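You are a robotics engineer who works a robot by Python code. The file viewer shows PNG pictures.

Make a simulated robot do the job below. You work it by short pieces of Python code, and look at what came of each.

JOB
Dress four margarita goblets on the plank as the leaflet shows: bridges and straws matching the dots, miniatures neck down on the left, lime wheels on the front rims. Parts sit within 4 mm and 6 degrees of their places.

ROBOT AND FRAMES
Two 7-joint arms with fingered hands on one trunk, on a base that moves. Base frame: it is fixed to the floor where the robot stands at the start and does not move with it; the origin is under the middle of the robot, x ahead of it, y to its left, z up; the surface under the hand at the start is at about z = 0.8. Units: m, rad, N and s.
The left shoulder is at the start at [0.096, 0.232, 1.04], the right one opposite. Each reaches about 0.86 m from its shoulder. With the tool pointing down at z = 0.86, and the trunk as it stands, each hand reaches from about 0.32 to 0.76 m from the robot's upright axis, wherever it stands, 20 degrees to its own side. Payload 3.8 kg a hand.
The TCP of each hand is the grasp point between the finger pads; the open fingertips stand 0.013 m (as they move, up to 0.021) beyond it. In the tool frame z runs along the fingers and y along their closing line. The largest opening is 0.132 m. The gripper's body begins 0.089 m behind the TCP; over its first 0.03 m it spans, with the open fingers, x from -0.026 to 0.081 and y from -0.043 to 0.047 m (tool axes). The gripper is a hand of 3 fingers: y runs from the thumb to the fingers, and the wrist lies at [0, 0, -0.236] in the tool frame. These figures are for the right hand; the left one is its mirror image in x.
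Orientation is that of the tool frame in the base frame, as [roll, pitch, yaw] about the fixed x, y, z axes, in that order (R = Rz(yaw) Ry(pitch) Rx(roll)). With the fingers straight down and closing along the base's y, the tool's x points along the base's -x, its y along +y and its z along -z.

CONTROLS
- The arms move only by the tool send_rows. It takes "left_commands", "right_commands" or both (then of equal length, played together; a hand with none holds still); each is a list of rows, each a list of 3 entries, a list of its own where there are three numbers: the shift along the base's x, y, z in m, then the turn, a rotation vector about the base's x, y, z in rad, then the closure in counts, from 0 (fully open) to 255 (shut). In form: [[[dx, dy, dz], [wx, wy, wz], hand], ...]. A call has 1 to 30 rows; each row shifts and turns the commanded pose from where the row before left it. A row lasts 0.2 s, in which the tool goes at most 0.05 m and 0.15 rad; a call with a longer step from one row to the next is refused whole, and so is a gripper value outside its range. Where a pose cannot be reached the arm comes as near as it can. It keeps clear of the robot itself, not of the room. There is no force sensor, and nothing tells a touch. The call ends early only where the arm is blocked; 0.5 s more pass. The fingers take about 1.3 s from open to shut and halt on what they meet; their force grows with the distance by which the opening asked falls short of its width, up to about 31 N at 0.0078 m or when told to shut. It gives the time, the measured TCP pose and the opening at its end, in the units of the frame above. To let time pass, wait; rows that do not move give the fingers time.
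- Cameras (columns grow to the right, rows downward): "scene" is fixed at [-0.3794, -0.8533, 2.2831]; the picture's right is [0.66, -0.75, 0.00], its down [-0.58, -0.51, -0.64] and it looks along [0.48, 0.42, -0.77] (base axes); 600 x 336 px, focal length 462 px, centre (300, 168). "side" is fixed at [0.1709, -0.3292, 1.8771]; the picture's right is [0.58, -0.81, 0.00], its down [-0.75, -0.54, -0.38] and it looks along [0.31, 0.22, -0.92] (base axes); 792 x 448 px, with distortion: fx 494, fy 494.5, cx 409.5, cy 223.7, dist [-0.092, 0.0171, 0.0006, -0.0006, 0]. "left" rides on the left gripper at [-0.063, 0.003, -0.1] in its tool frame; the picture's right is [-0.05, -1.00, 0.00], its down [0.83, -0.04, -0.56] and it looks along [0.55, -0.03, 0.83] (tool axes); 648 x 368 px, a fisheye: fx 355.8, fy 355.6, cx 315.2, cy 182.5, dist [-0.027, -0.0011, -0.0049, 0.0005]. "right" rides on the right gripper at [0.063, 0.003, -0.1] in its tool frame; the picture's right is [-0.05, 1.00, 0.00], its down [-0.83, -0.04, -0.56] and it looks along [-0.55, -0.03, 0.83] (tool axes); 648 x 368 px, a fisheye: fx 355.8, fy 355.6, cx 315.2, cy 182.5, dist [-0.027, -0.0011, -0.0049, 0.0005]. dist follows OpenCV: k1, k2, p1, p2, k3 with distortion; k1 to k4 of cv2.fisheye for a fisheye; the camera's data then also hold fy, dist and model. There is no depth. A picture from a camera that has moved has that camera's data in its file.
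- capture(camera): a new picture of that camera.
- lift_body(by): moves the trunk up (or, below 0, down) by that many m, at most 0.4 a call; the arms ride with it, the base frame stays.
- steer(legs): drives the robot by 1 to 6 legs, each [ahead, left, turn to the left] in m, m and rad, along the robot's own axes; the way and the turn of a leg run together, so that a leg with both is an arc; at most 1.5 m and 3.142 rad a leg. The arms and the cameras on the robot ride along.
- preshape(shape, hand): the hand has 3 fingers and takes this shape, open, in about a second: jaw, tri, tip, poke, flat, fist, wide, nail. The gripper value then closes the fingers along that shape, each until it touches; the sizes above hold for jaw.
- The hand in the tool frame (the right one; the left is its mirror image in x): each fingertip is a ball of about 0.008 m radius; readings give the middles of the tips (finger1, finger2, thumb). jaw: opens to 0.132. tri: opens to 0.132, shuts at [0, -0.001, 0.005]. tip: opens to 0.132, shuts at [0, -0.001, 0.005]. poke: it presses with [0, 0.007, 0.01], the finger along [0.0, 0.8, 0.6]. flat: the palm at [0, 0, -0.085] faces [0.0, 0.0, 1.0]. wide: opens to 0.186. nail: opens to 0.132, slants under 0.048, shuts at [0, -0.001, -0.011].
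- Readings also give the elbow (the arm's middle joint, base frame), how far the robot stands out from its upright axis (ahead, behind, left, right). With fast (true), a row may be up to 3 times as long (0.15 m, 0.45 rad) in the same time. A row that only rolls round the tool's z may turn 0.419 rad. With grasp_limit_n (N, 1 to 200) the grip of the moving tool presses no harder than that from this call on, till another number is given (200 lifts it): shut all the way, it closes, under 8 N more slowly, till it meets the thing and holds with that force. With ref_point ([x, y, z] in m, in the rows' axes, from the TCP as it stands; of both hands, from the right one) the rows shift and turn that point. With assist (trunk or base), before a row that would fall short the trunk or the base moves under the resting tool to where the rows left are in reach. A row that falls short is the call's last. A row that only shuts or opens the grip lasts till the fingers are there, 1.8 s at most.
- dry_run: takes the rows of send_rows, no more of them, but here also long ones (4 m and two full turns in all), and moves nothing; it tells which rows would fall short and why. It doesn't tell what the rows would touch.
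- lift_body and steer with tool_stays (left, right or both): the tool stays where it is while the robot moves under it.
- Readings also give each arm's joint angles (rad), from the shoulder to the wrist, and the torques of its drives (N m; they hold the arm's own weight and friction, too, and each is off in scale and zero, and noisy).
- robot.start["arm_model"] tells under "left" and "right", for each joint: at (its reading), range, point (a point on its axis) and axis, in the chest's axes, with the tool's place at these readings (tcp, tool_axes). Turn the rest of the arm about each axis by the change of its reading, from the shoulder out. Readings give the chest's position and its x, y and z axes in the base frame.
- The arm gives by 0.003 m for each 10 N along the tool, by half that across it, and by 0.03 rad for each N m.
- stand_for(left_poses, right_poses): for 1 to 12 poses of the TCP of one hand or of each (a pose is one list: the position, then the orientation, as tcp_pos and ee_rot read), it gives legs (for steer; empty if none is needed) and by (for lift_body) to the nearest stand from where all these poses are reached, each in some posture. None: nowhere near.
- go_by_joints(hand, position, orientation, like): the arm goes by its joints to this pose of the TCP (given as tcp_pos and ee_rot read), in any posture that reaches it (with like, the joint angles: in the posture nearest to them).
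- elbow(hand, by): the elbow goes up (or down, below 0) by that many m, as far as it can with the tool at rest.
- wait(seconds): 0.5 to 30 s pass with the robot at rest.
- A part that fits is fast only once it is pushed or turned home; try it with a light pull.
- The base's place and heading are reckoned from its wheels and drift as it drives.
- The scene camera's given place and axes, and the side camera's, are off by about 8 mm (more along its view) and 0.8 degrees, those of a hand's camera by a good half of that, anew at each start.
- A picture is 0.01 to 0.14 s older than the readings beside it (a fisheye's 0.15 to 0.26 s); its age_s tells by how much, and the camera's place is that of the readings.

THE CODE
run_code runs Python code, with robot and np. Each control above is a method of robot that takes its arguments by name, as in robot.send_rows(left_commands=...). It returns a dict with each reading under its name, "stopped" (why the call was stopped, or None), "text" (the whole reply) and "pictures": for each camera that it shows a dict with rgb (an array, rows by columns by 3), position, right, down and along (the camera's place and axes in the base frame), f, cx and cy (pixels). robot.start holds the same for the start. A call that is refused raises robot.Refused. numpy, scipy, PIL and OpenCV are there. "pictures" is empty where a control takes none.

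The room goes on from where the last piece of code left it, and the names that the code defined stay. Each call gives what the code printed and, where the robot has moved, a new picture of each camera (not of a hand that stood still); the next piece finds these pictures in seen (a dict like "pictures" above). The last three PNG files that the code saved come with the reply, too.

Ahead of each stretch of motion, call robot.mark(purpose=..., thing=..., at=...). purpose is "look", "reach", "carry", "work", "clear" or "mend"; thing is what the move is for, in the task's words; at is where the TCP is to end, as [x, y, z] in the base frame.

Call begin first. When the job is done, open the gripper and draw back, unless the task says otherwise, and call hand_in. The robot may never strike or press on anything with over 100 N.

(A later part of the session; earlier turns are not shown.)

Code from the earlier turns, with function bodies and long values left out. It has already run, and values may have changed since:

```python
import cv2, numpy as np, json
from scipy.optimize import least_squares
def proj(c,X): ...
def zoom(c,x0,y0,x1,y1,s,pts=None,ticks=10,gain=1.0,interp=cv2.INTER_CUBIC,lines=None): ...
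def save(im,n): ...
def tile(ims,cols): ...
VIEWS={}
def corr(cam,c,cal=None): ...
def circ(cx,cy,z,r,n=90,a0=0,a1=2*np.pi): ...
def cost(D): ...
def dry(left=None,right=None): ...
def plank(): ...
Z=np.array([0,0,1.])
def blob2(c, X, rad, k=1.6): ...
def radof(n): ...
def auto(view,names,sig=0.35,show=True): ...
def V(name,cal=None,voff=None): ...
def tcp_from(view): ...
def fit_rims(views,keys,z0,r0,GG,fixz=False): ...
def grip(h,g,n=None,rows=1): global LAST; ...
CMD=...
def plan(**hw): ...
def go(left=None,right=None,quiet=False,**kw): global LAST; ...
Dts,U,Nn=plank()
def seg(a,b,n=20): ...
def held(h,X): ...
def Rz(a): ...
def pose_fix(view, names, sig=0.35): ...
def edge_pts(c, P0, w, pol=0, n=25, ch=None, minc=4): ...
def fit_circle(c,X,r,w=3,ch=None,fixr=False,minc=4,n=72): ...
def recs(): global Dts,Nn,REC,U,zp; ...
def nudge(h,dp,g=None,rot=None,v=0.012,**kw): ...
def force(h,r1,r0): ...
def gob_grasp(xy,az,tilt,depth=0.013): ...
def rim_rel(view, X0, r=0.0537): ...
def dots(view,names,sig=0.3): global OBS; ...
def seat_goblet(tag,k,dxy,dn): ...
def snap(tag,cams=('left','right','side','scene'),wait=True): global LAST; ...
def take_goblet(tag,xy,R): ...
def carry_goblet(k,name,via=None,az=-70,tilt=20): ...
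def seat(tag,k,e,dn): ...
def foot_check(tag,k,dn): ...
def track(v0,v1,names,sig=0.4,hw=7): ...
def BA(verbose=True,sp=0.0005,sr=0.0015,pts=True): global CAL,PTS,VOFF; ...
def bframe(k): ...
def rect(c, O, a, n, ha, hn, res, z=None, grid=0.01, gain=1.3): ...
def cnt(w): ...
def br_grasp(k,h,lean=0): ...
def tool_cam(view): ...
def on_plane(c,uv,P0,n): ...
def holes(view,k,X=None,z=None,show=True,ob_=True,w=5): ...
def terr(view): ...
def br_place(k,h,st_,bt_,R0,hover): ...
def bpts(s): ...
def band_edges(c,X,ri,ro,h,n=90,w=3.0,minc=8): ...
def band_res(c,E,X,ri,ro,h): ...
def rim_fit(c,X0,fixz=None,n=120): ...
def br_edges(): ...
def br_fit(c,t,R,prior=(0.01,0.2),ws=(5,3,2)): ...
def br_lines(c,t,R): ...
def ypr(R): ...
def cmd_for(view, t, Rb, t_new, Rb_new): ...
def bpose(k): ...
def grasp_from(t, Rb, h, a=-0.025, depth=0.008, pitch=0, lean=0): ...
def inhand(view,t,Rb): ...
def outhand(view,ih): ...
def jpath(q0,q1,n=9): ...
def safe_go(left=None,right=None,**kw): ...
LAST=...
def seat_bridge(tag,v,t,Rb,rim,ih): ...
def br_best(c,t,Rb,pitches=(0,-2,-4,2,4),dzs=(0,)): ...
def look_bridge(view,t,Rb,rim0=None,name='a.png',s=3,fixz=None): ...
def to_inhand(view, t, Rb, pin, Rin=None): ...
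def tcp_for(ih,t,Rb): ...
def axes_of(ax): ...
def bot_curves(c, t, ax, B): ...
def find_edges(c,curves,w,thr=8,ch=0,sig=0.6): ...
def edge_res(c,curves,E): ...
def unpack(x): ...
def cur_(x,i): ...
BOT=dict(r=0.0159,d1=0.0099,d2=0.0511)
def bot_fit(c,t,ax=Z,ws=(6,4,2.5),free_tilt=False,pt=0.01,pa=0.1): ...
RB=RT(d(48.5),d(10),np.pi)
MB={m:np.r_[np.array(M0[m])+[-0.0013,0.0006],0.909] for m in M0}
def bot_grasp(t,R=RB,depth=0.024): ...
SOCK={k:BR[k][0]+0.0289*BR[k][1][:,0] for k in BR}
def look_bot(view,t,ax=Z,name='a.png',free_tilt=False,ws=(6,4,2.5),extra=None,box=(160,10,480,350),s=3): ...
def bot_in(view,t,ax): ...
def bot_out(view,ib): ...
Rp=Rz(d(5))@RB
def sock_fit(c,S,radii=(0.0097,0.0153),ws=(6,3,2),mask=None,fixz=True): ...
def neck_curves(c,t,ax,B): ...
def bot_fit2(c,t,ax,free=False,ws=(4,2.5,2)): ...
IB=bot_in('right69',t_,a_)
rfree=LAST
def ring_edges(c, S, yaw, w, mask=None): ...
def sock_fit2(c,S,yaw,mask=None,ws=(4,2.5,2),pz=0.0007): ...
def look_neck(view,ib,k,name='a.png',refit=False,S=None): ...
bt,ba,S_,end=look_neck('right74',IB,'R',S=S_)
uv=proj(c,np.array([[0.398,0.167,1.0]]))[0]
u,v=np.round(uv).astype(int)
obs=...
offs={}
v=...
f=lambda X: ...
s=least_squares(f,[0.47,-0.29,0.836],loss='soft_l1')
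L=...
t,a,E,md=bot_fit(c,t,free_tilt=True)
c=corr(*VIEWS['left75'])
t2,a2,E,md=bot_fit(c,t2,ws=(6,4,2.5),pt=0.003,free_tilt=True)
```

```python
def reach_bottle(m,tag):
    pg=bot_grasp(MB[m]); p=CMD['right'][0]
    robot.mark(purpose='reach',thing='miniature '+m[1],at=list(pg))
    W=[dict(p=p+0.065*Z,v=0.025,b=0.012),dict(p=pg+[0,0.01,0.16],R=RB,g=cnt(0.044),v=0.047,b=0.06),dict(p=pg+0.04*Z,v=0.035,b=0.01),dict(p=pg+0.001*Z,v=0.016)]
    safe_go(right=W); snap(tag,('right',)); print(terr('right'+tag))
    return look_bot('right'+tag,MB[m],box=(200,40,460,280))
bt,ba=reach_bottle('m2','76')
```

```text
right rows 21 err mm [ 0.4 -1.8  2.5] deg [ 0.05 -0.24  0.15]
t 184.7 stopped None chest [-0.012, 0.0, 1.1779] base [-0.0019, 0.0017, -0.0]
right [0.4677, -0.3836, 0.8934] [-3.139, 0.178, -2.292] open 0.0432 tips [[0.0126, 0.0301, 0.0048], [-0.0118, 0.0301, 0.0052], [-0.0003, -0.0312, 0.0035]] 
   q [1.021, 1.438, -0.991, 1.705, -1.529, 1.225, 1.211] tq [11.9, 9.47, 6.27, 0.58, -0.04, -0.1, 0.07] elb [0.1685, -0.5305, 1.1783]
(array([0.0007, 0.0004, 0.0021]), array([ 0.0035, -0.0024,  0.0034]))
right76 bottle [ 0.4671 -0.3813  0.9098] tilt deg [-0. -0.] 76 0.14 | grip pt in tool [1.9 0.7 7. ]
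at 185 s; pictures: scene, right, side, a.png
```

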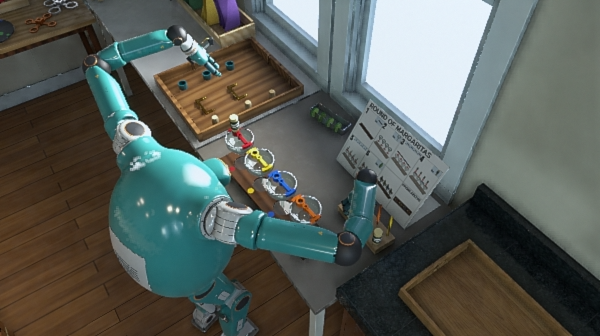

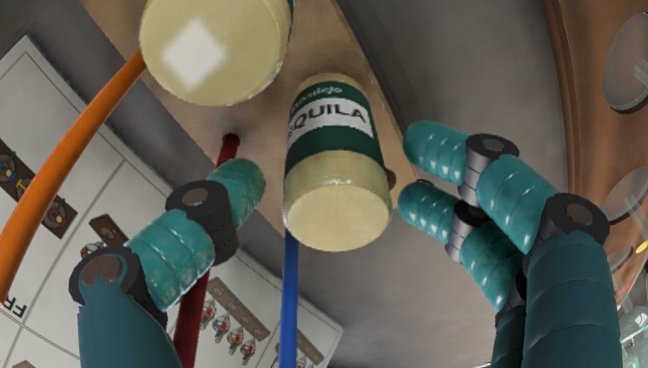

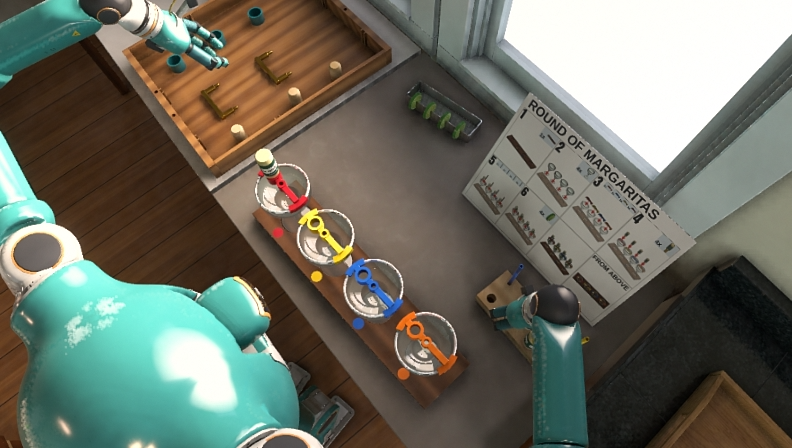

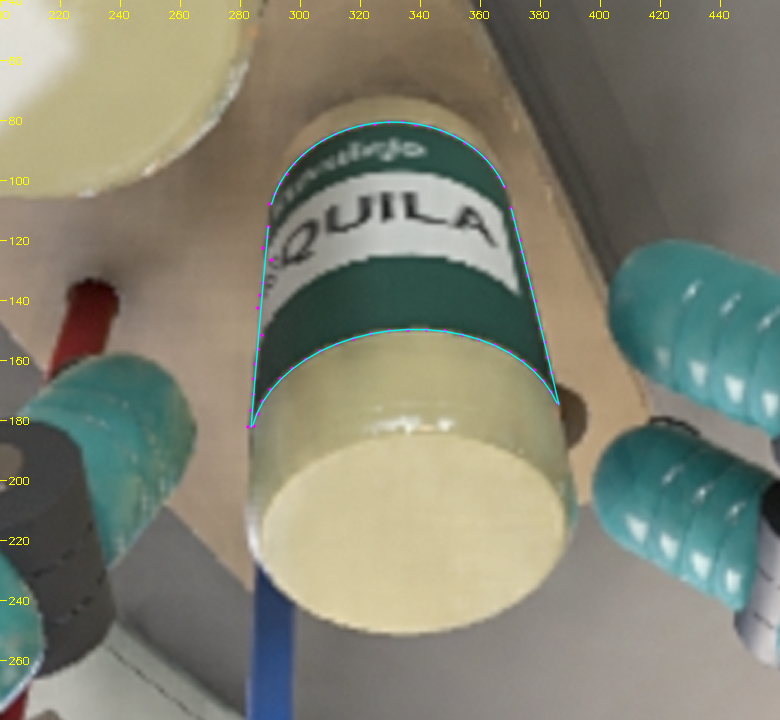

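```python
def take_bottle(m,k,view,bt,tag,h0=0.009,off=(0,0,0)):
    global IB,rfree
    pn,Rn=to_inhand(view,bt-0.024*Z,None,[0.0005,0.0016,0.0058])
    go(right=[dict(p=pn,g=cnt(0.037))],quiet=True); r=grip('right',255,8)
    assert 0.021<r['right_opening']<0.03
    pe=SOCK[k]+h0*Z+np.array(off); pf=pe-Rp@(IB0[0]-BOT['L']*IB0[1])
    robot.mark(purpose='carry',thing='miniature '+m[1],at=list(pf-0.03*Z))
    p=CMD['right'][0]; mid=pf+0.085*Nn-0.06*U+0.012*Z
    W=[dict(p=p+0.036*Z,v=0.015,b=0.005),dict(p=p+0.125*Z,v=0.04,b=0.04),dict(p=mid,R=Rp,v=0.047,b=0.05),dict(p=pf+0.018*Z,v=0.035,b=0.012),dict(p=pf,v=0.007)]
    safe_go(right=W); snap(tag,('right',)); print(terr('right'+tag)); rfree=LAST
    t,a,S,end=look_neck('right'+tag,IB0,k,refit=True); IB=bot_in('right'+tag,t,a); return t,a,S,end
IB0=IB
bt,ba,S_,end=take_bottle('m2','Y','right76',bt,'77',off=(0.001,-0.002,0))
```

```text
right rows 1 err mm [ 0.6 -0.7  3.1] deg [ 0.05 -0.24  0.15]
t 187.1 stopped None chest [-0.012, 0.0, 1.1779] base [-0.0019, 0.0017, -0.0]
right [0.4677, -0.384, 0.8923] [-3.139, 0.178, -2.292] open 0.0248 tips [[0.012, 0.0203, 0.0056], [-0.0118, 0.0198, 0.0046], [-0.0004, -0.0213, 0.0037]] 
   q [1.019, 1.44, -0.991, 1.703, -1.529, 1.223, 1.208] tq [11.34, 9.35, 6.52, 0.06, -0.02, -0.17, 0.0] elb [0.171, -0.5303, 1.1795]
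right rows 18 err mm [-0.5  0.9  0.1] deg [ 0.2   0.03 -0.21]
t 191.2 stopped None chest [-0.0117, 0.0002, 1.1776] base [-0.0019, 0.0017, -0.0]
right [0.3653, 0.0274, 1.08] [3.139, 0.177, -2.212] open 0.0249 tips [[0.012, 0.0203, 0.0056], [-0.0118, 0.0198, 0.0046], [-0.0004, -0.0213, 0.0037]] 
   q [1.773, 0.658, -1.037, 1.927, -1.463, 1.639, 2.307] tq [14.53, 4.82, 6.05, -0.7, -0.24, -0.19, 0.02] elb [0.3467, -0.2997, 1.2472]
(array([-0.001 ,  0.0011,  0.0018]), array([ 0.0027, -0.0012, -0.0026]))
right77 bottle [0.3631 0.0287 1.1006] tilt [-1.2  -0.31] label moved [ 0.2  0.  -1. ] [0.8 1.1] | sock [0.3657 0.0302 0.9945] yaw 78.1 92 0.18 | end-sock mm [-0.6  -0.98  9.91]
at 192 s; pictures: scene, right, side, a.png
```

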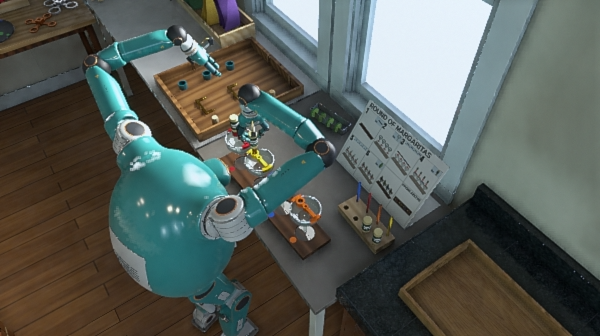

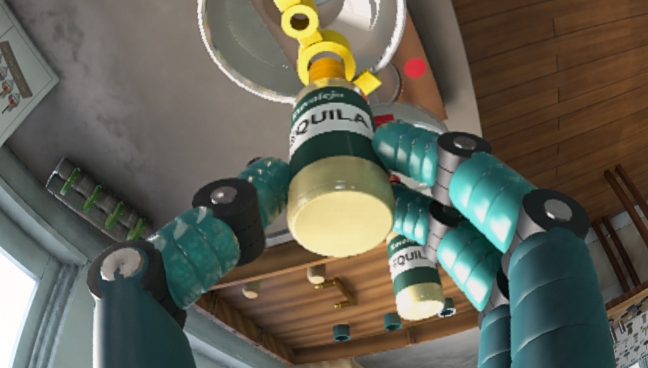

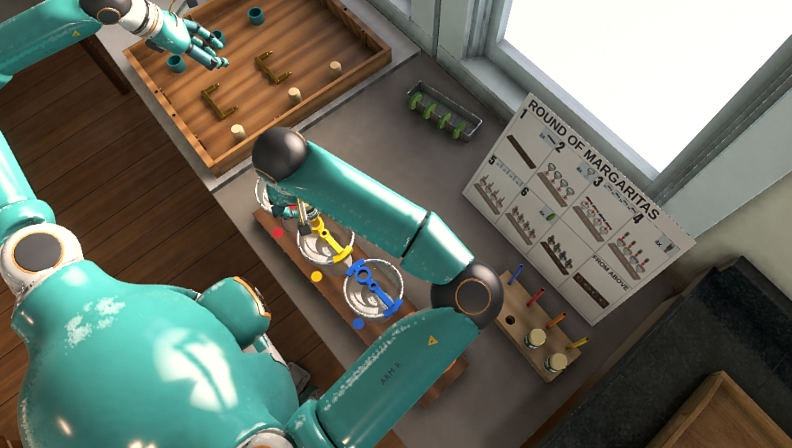

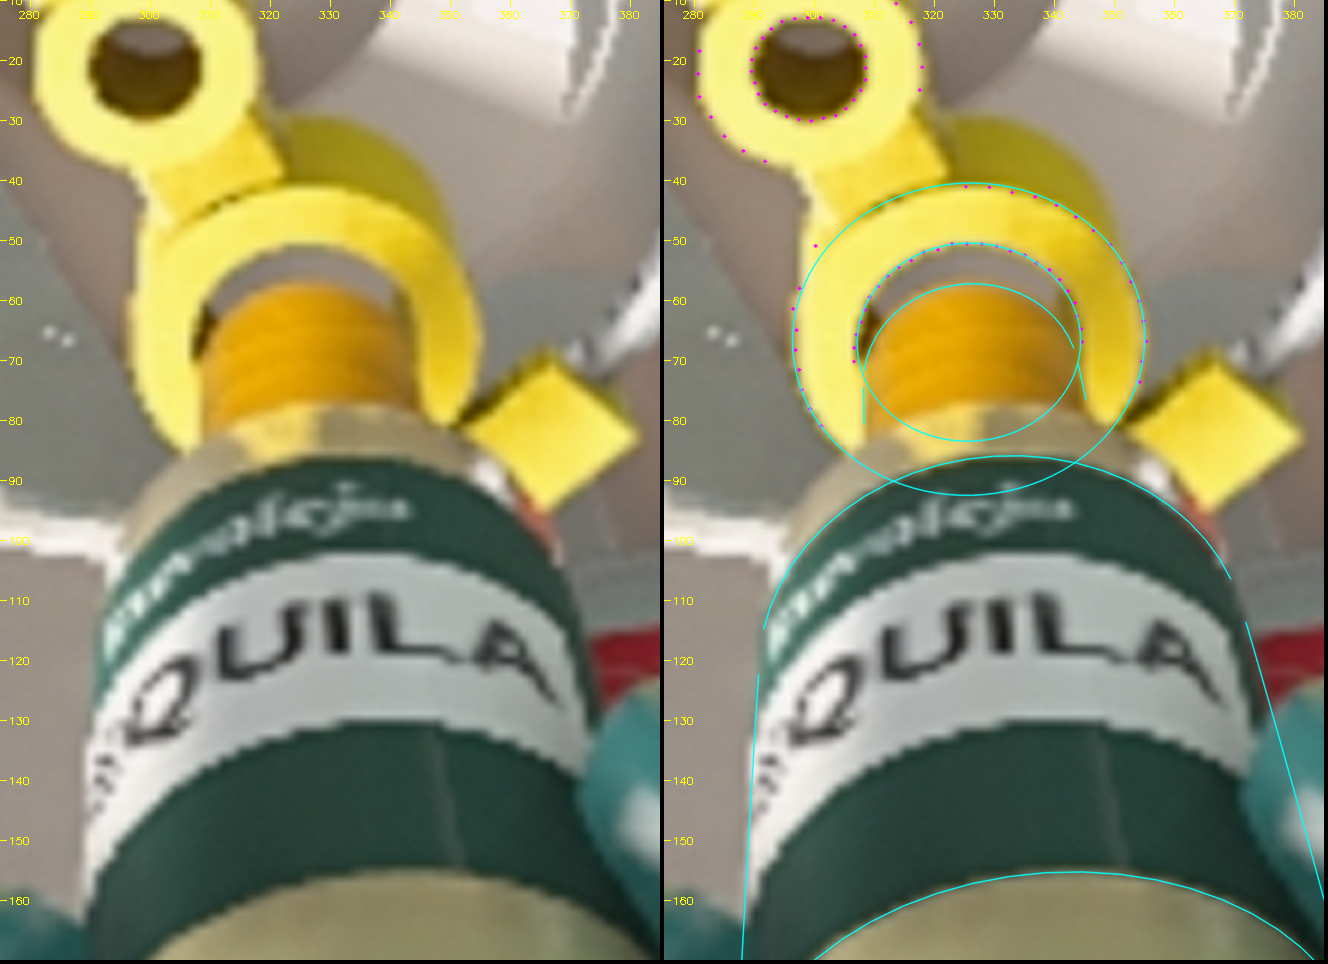

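```python
p=CMD['right'][0]
go(right=[dict(p=p+[0.0003,0.0005,-0.0065],v=0.0025)],quiet=True)
snap('78',('right',)); print(terr('right78'), force('right',LAST,rfree))
bt,ba,S_,end=look_neck('right78',IB,'Y',S=S_)
```

```text
right rows 4 err mm [ 1.7 -1.   0.9] deg [ 0.25 -0.   -0.33]
(array([ 0.0014, -0.    ,  0.0015]), array([ 0.0032, -0.0002, -0.0041])) [ 0.3 -0.4  0.9]
right78 bottle [0.3658 0.028  1.0937] tilt [-1.14 -0.34] label moved [ 0.5  0.7 -1.4] [0.2 0.6] | sock [0.3667 0.0303 0.9928] yaw 78.1 83 0.20 | end-sock mm [ 1.05 -1.74  4.72]
at 193 s; pictures: scene, right, side, a.png
```

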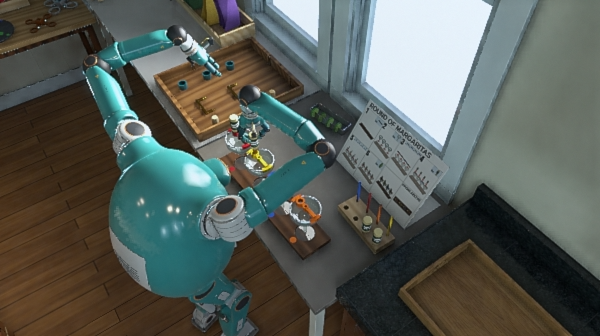

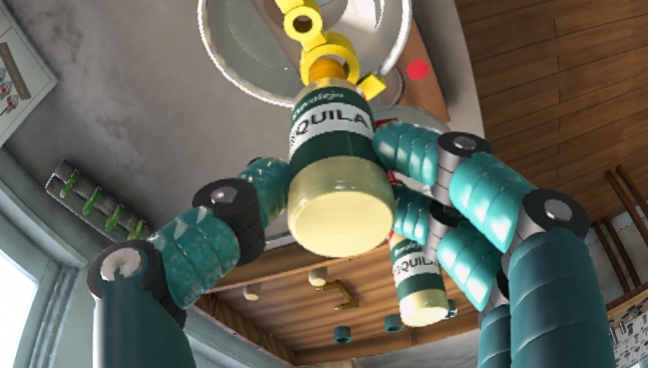

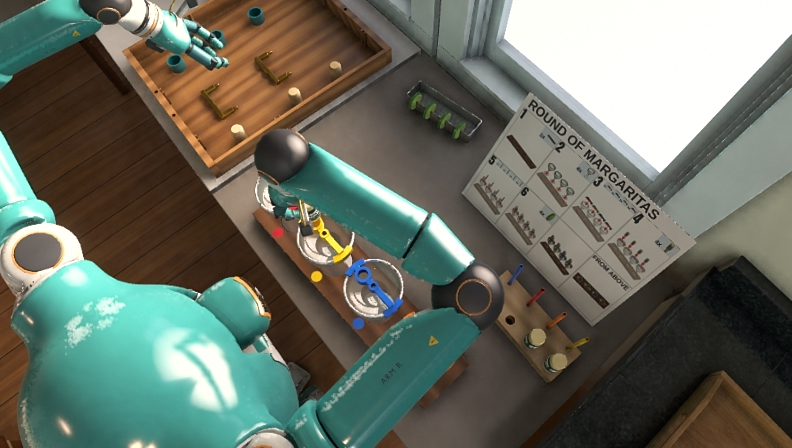

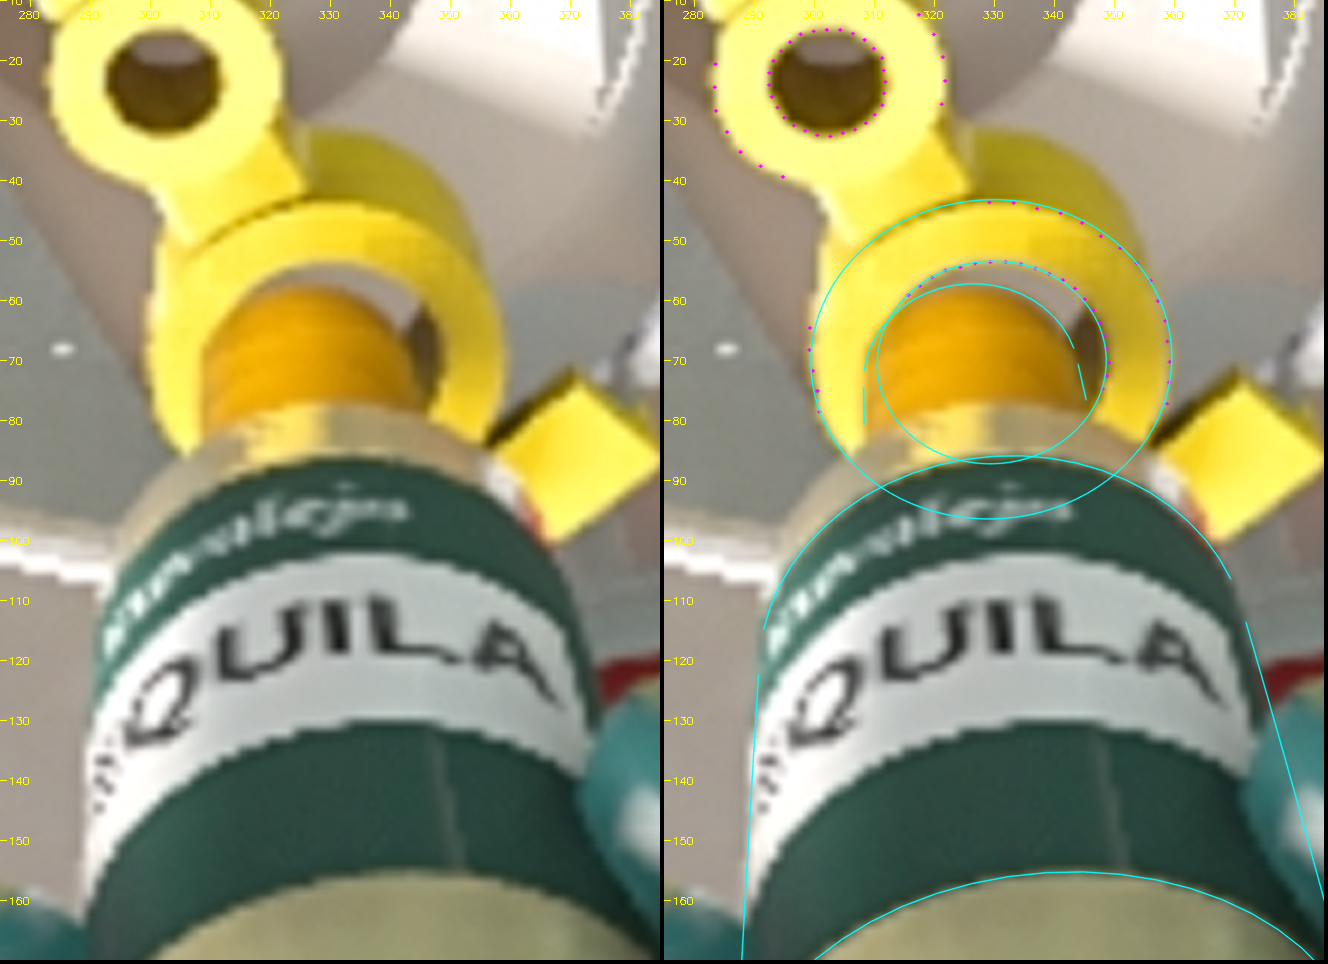

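```python
nudge('right',[-0.0010,0.0013,-0.0015],v=0.001,quiet=True)
snap('79',('right',)); print(terr('right79'), force('right',LAST,rfree))
bt,ba,S_,end=look_neck('right79',IB,'Y',S=S_)
```

```text
right rows 4 err mm [0.3 0.  2.4] deg [ 0.18 -0.09 -0.23]
(array([-0.0002, -0.0002,  0.0022]), array([ 0.0023, -0.    , -0.0033])) [ 0.3 -0.6  3.4]
right79 bottle [0.3633 0.0292 1.0929] tilt [-1.13 -0.29] label moved [0.2 0.1 0.1] [-0.9  0.6] | sock [0.3652 0.0307 0.9928] yaw 78.2 85 0.16 | end-sock mm [-0.07 -0.98  3.94]
at 195 s; pictures: scene, side, a.png
```

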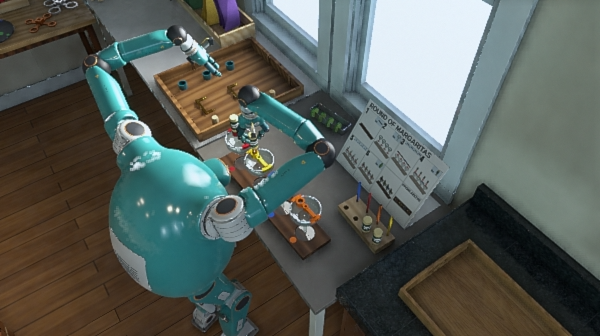

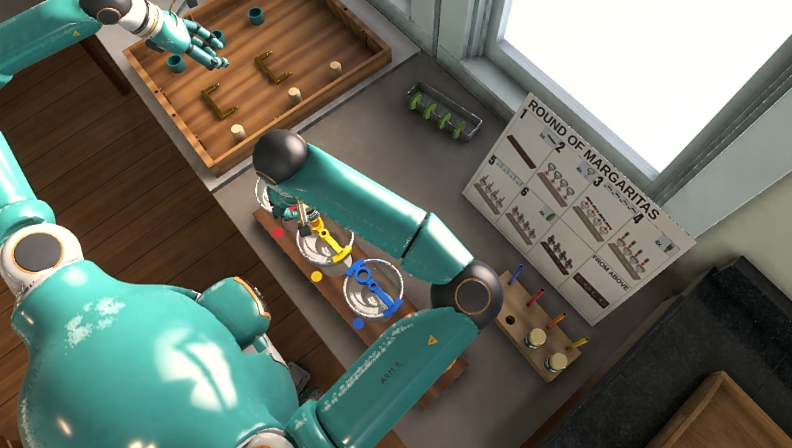

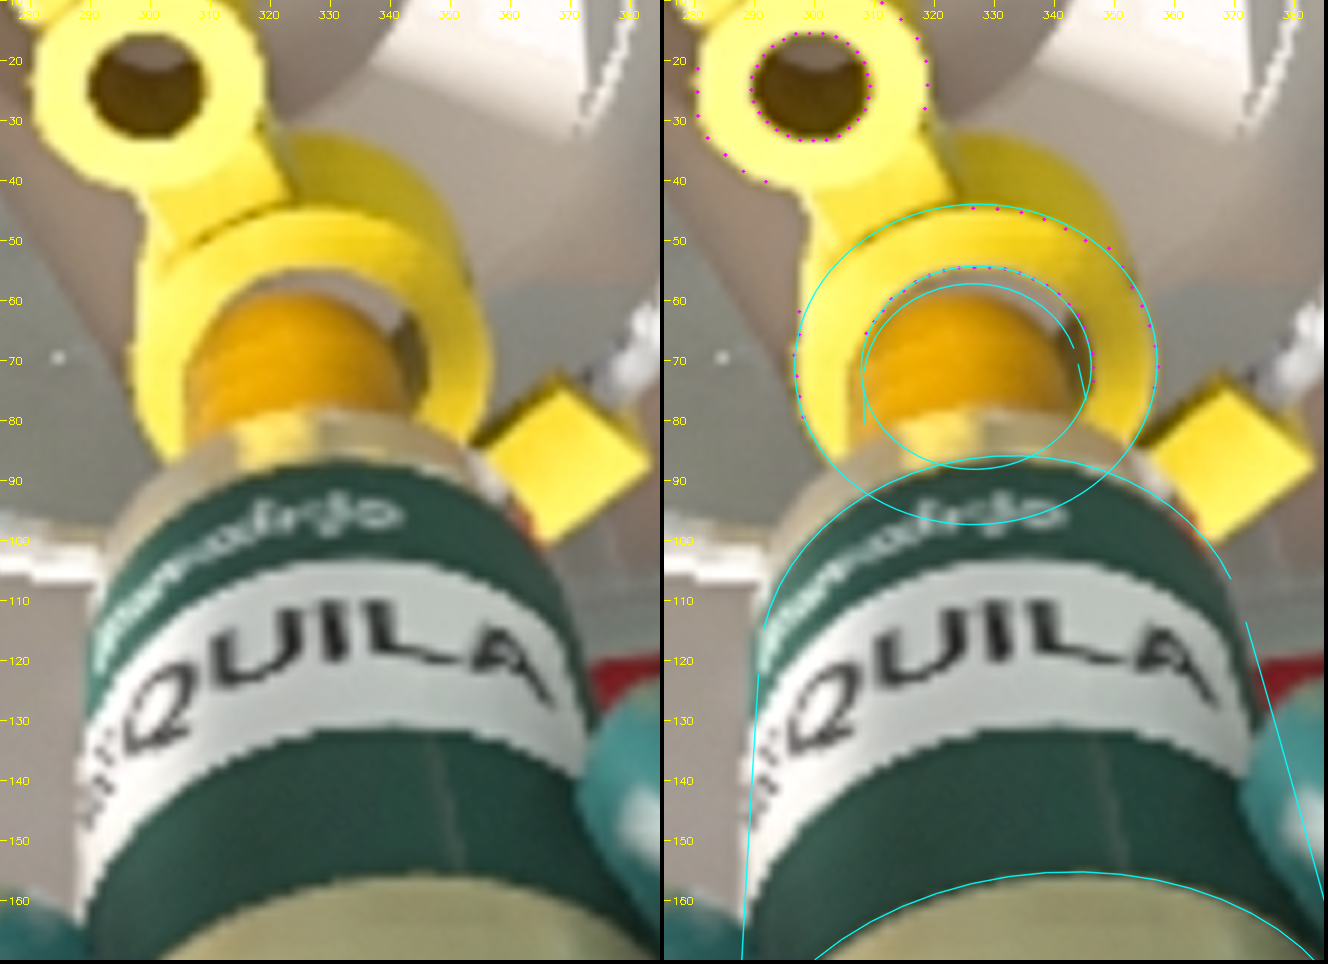

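```python
nudge('right',[-0.0004,0.0001,0.0028],v=0.0015,quiet=True)
snap('80',('right',)); print(terr('right80'), force('right',LAST,rfree))
bt,ba,S_,end=look_neck('right80',IB,'Y',S=S_,refit=True)
```

```text
right rows 3 err mm [ 1.3 -0.2 -0.4] deg [ 0.2   0.03 -0.33]
(array([0.0011, 0.0008, 0.0007]), array([ 0.0014, -0.0017, -0.0035])) [-0.  -0.2  0.4]
right80 bottle [0.3643 0.0298 1.0943] tilt [-1.34 -1.58] label moved [ 0.8  1.  -1.6] [ 0.3 -0.8] | sock [0.365  0.0318 0.9927] yaw 78.0 93 0.20 | end-sock mm [1.54 0.7  5.5 ]
at 197 s; pictures: scene, side, a.png
```

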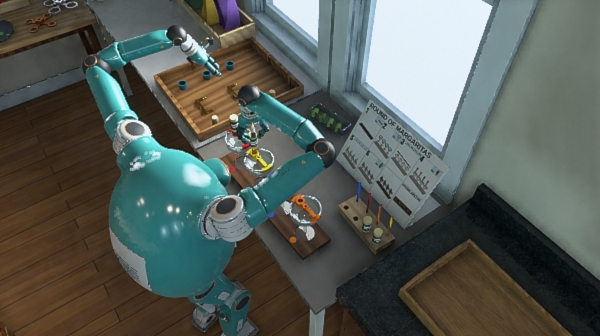

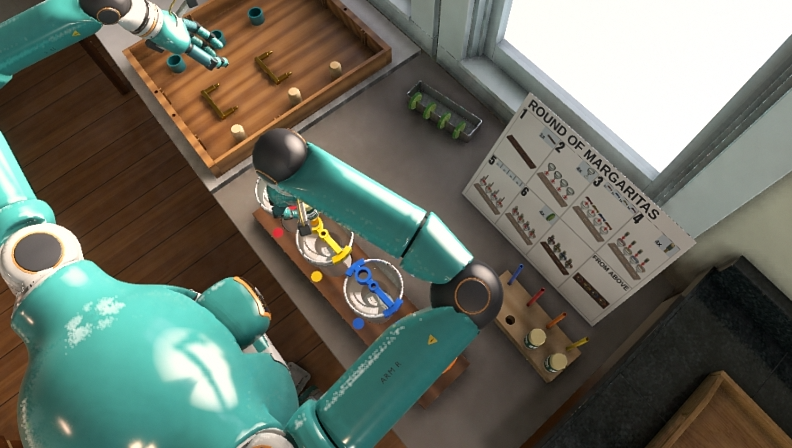

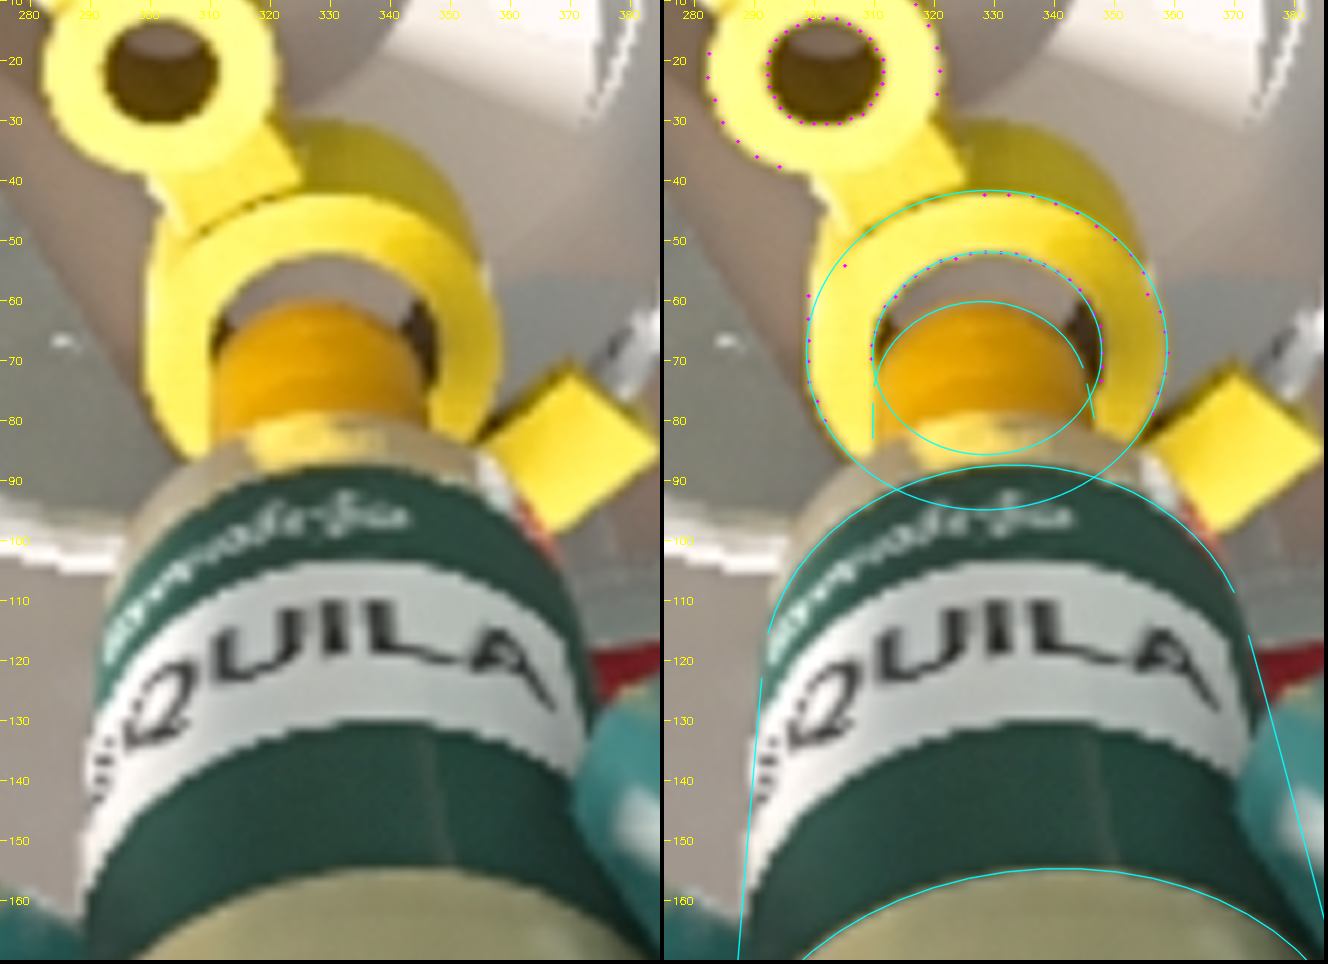

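```python
IB=bot_in('right80',bt,ba)
nudge('right',[-0.0017,-0.0013,0.0002],v=0.001,quiet=True)
snap('81',('right',)); print(terr('right81'), force('right',LAST,rfree))
bt,ba,S_,end=look_neck('right81',IB,'Y',S=S_,refit=True)
```

```text
right rows 4 err mm [ 2.1 -0.4  0.9] deg [ 0.25 -0.   -0.21]
(array([ 0.0022, -0.0015,  0.0012]), array([ 0.0016,  0.0006, -0.0044])) [ 0.2 -0.4  0.5]
right81 bottle [0.3639 0.0264 1.0948] tilt [-1.2  -1.45] label moved [ 0.5  0.9 -1.8] [0.4 0.5] | sock [0.3655 0.0306 0.9926] yaw 78.2 86 0.15 | end-sock mm [ 0.43 -1.76  6.01]
at 199 s; pictures: scene, side, a.png
```

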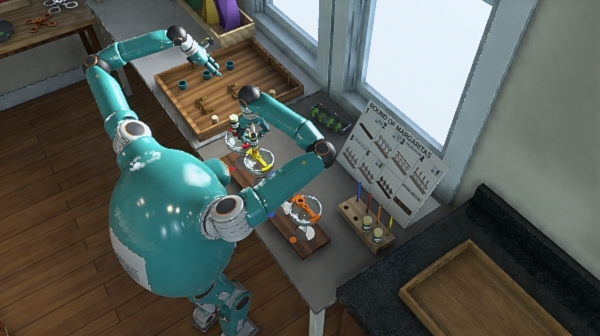

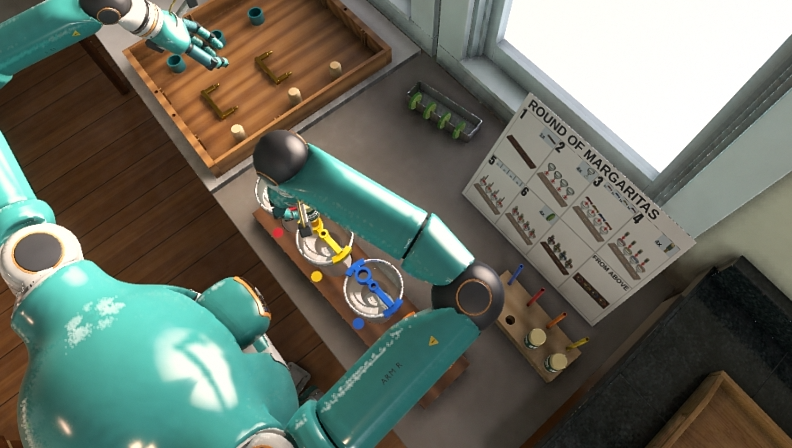

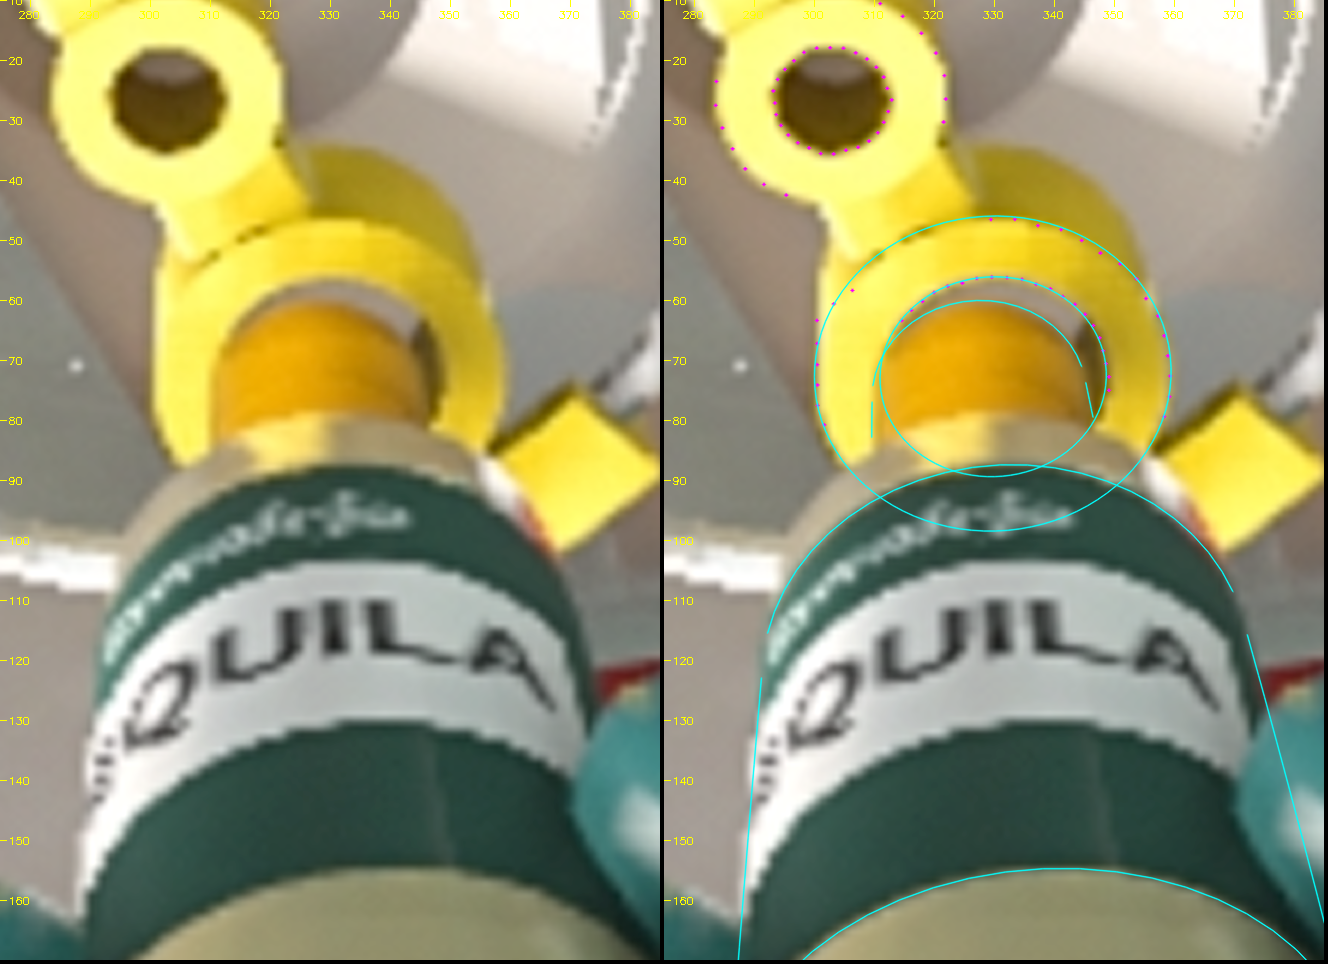

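```python
nudge('right',[-0.0008,0.0002,-0.0008],v=0.001,quiet=True)
snap('82',('right',)); print(terr('right82'), force('right',LAST,rfree))
bt,ba,S_,end=look_neck('right82',IB,'Y',S=S_,refit=True)
```

```text
right rows 2 err mm [1.5 0.4 1.1] deg [ 0.2   0.03 -0.21]
(array([0.0003, 0.0008, 0.0008]), array([ 0.0025, -0.0014, -0.0029])) [ 0.2 -0.1  0.1]
right82 bottle [0.3617 0.03   1.0921] tilt [-1.38 -0.55] label moved [ 0.4  0.4 -1. ] [-0.1  0.8] | sock [0.3636 0.0321 0.9931] yaw 78.1 81 0.17 | end-sock mm [ 0.43 -1.16  2.89]
at 200 s; pictures: scene, side, a.png
```

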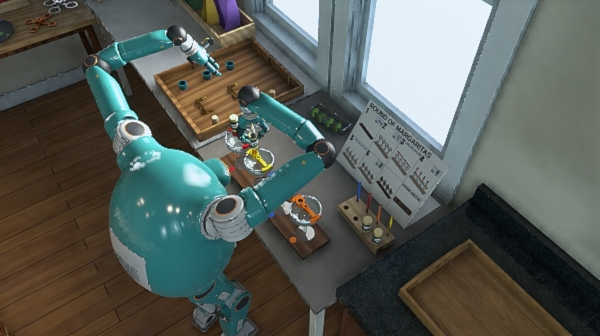

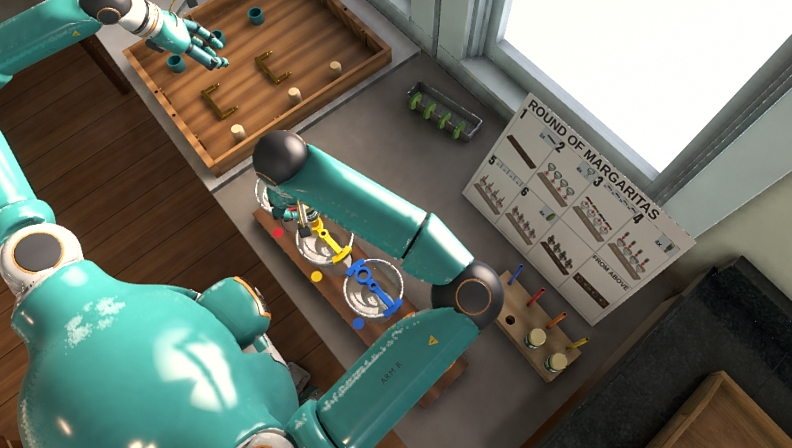

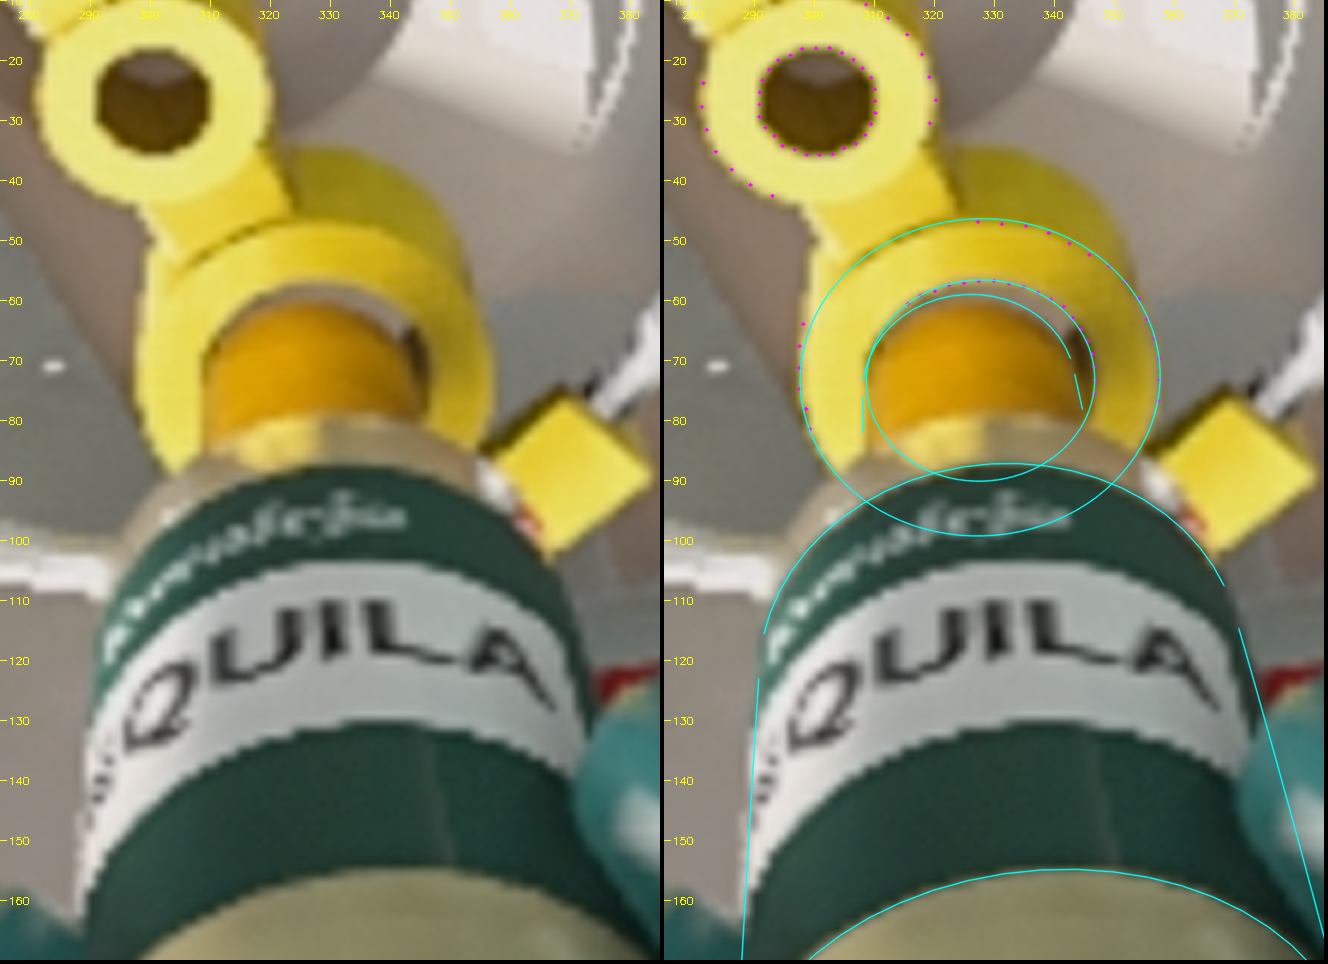

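```python
p=CMD['right'][0]
go(right=[dict(p=p+[-0.0006,0.0002,0.0],v=0.001,b=0.0001),dict(p=p+[-0.0007,0.0002,-0.0035],v=0.002)],quiet=True)
snap('83',('right',)); print(terr('right83'), force('right',LAST,rfree))
bt,ba,S_,end=look_neck('right83',IB,'Y',S=S_)
```

```text
right rows 4 err mm [ 1.2  0.4 -0. ] deg [ 0.2   0.03 -0.21]
(array([ 0.0009, -0.0001,  0.0005]), array([ 0.0014, -0.0005, -0.0027])) [ 0.3 -0.2  0.2]
right83 bottle [0.361  0.0279 1.0901] tilt [-1.27 -1.58] label moved [ 0.2  0.3 -0.7] [-0.2  0.7] | sock [0.3652 0.0309 0.9928] yaw 78.1 69 0.23 | end-sock mm [-2.07 -0.27  1.16]
at 201 s; pictures: scene, right, side, a.png
```

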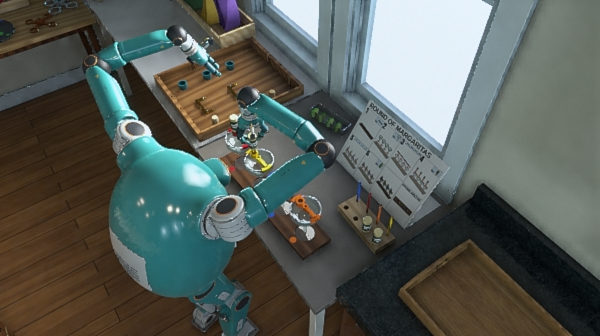

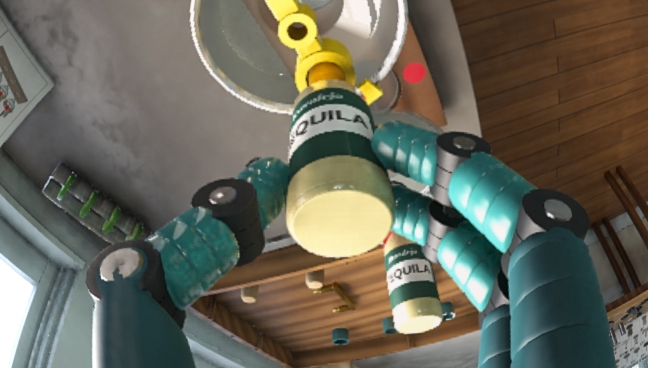

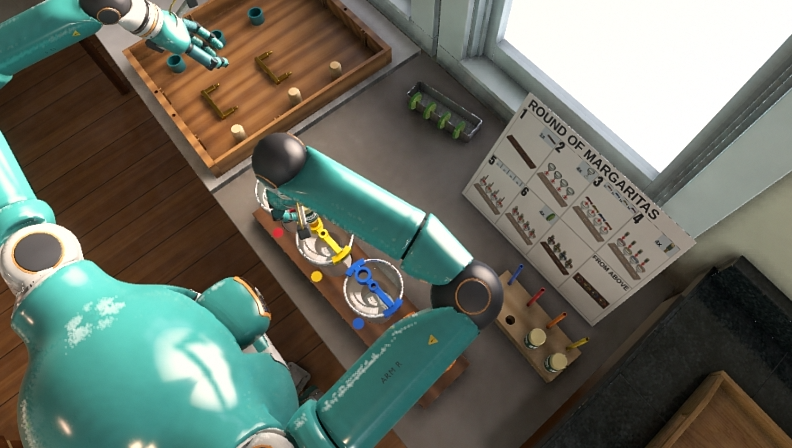

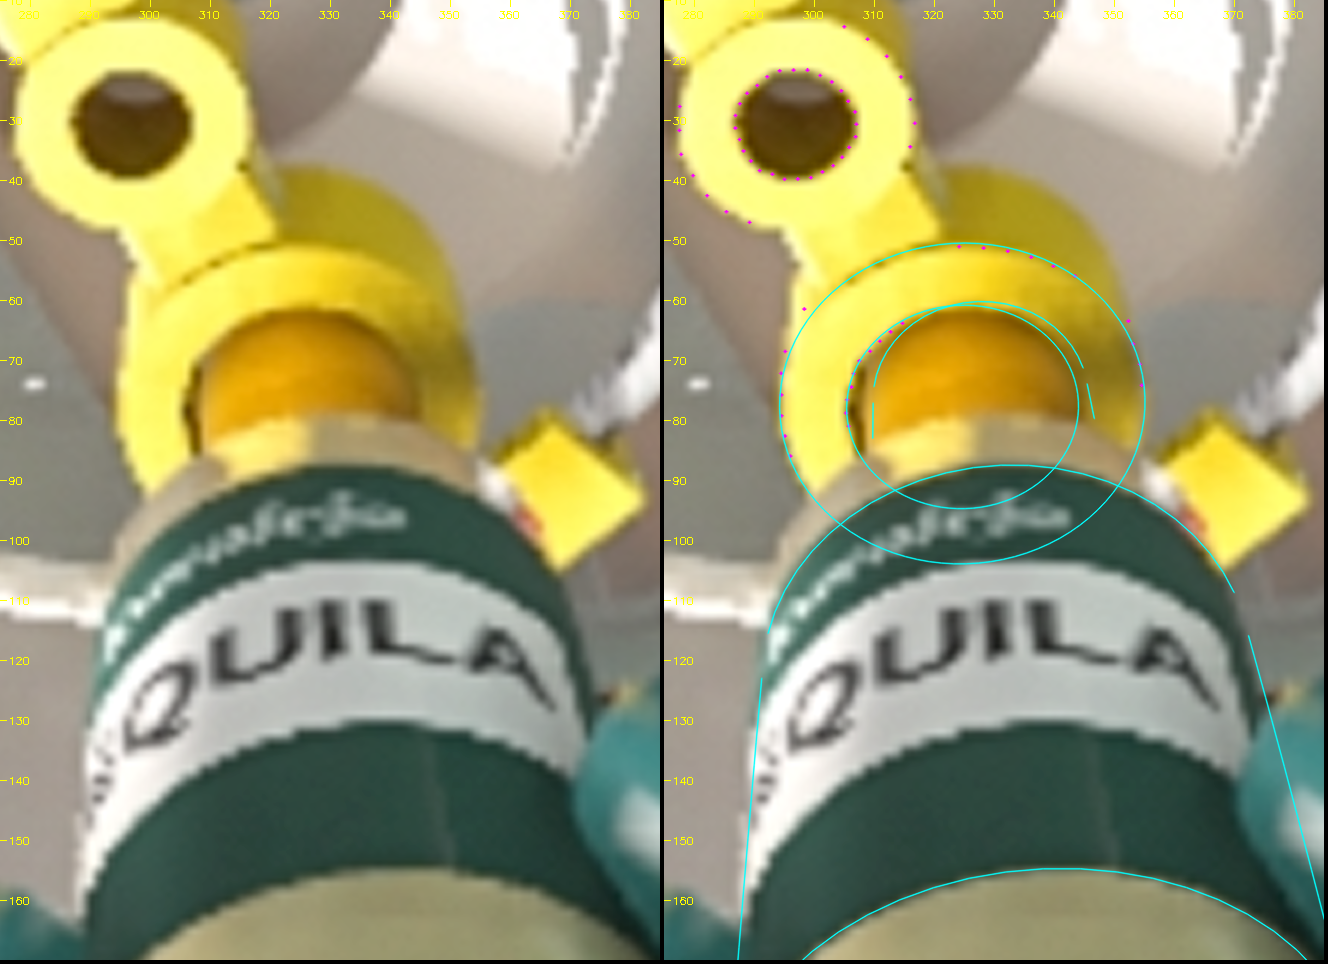

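```python
p=CMD['right'][0]
go(right=[dict(p=p+[0.0010,0.0004,-0.019],v=0.005,b=0.001),dict(p=p+[0.0011,0.0005,-0.0242],v=0.0025)],quiet=True)
snap('84',('right',)); F=force('right',LAST,rfree); print(terr('right84'), F)
bt,ba,S_,end=look_neck('right84',IB,'Y',S=S_)
c=corr(*VIEWS['right84']); t,a,E,md=bot_fit(c,bt,free_tilt=True); print(t,np.degrees(a[:2]),md,'top-sock',1000*(t-S_))
```

```text
right rows 7 err mm [-0.1 -0.1  2.3] deg [ 0.2   0.03 -0.21]
(array([0.0012, 0.0013, 0.0028]), array([ 0.0025, -0.0015, -0.0024])) [ 0.3 -0.1 -0.1]
right84 bottle [0.3623 0.0298 1.0682] tilt [-1.33 -1.64] label moved [ 0.5  0.6 -1.4] [0. 1.] | sock [0.3658 0.0327 0.9926] yaw 77.9 42 0.11 | end-sock mm [ -1.25  -0.15 -20.52]
[0.3628 0.031  1.0668] [-1.3021 -0.6588] 0.18000813093316262 top-sock [-2.9953 -1.765  74.2373]
at 204 s; pictures: scene, right, side, a.png
```

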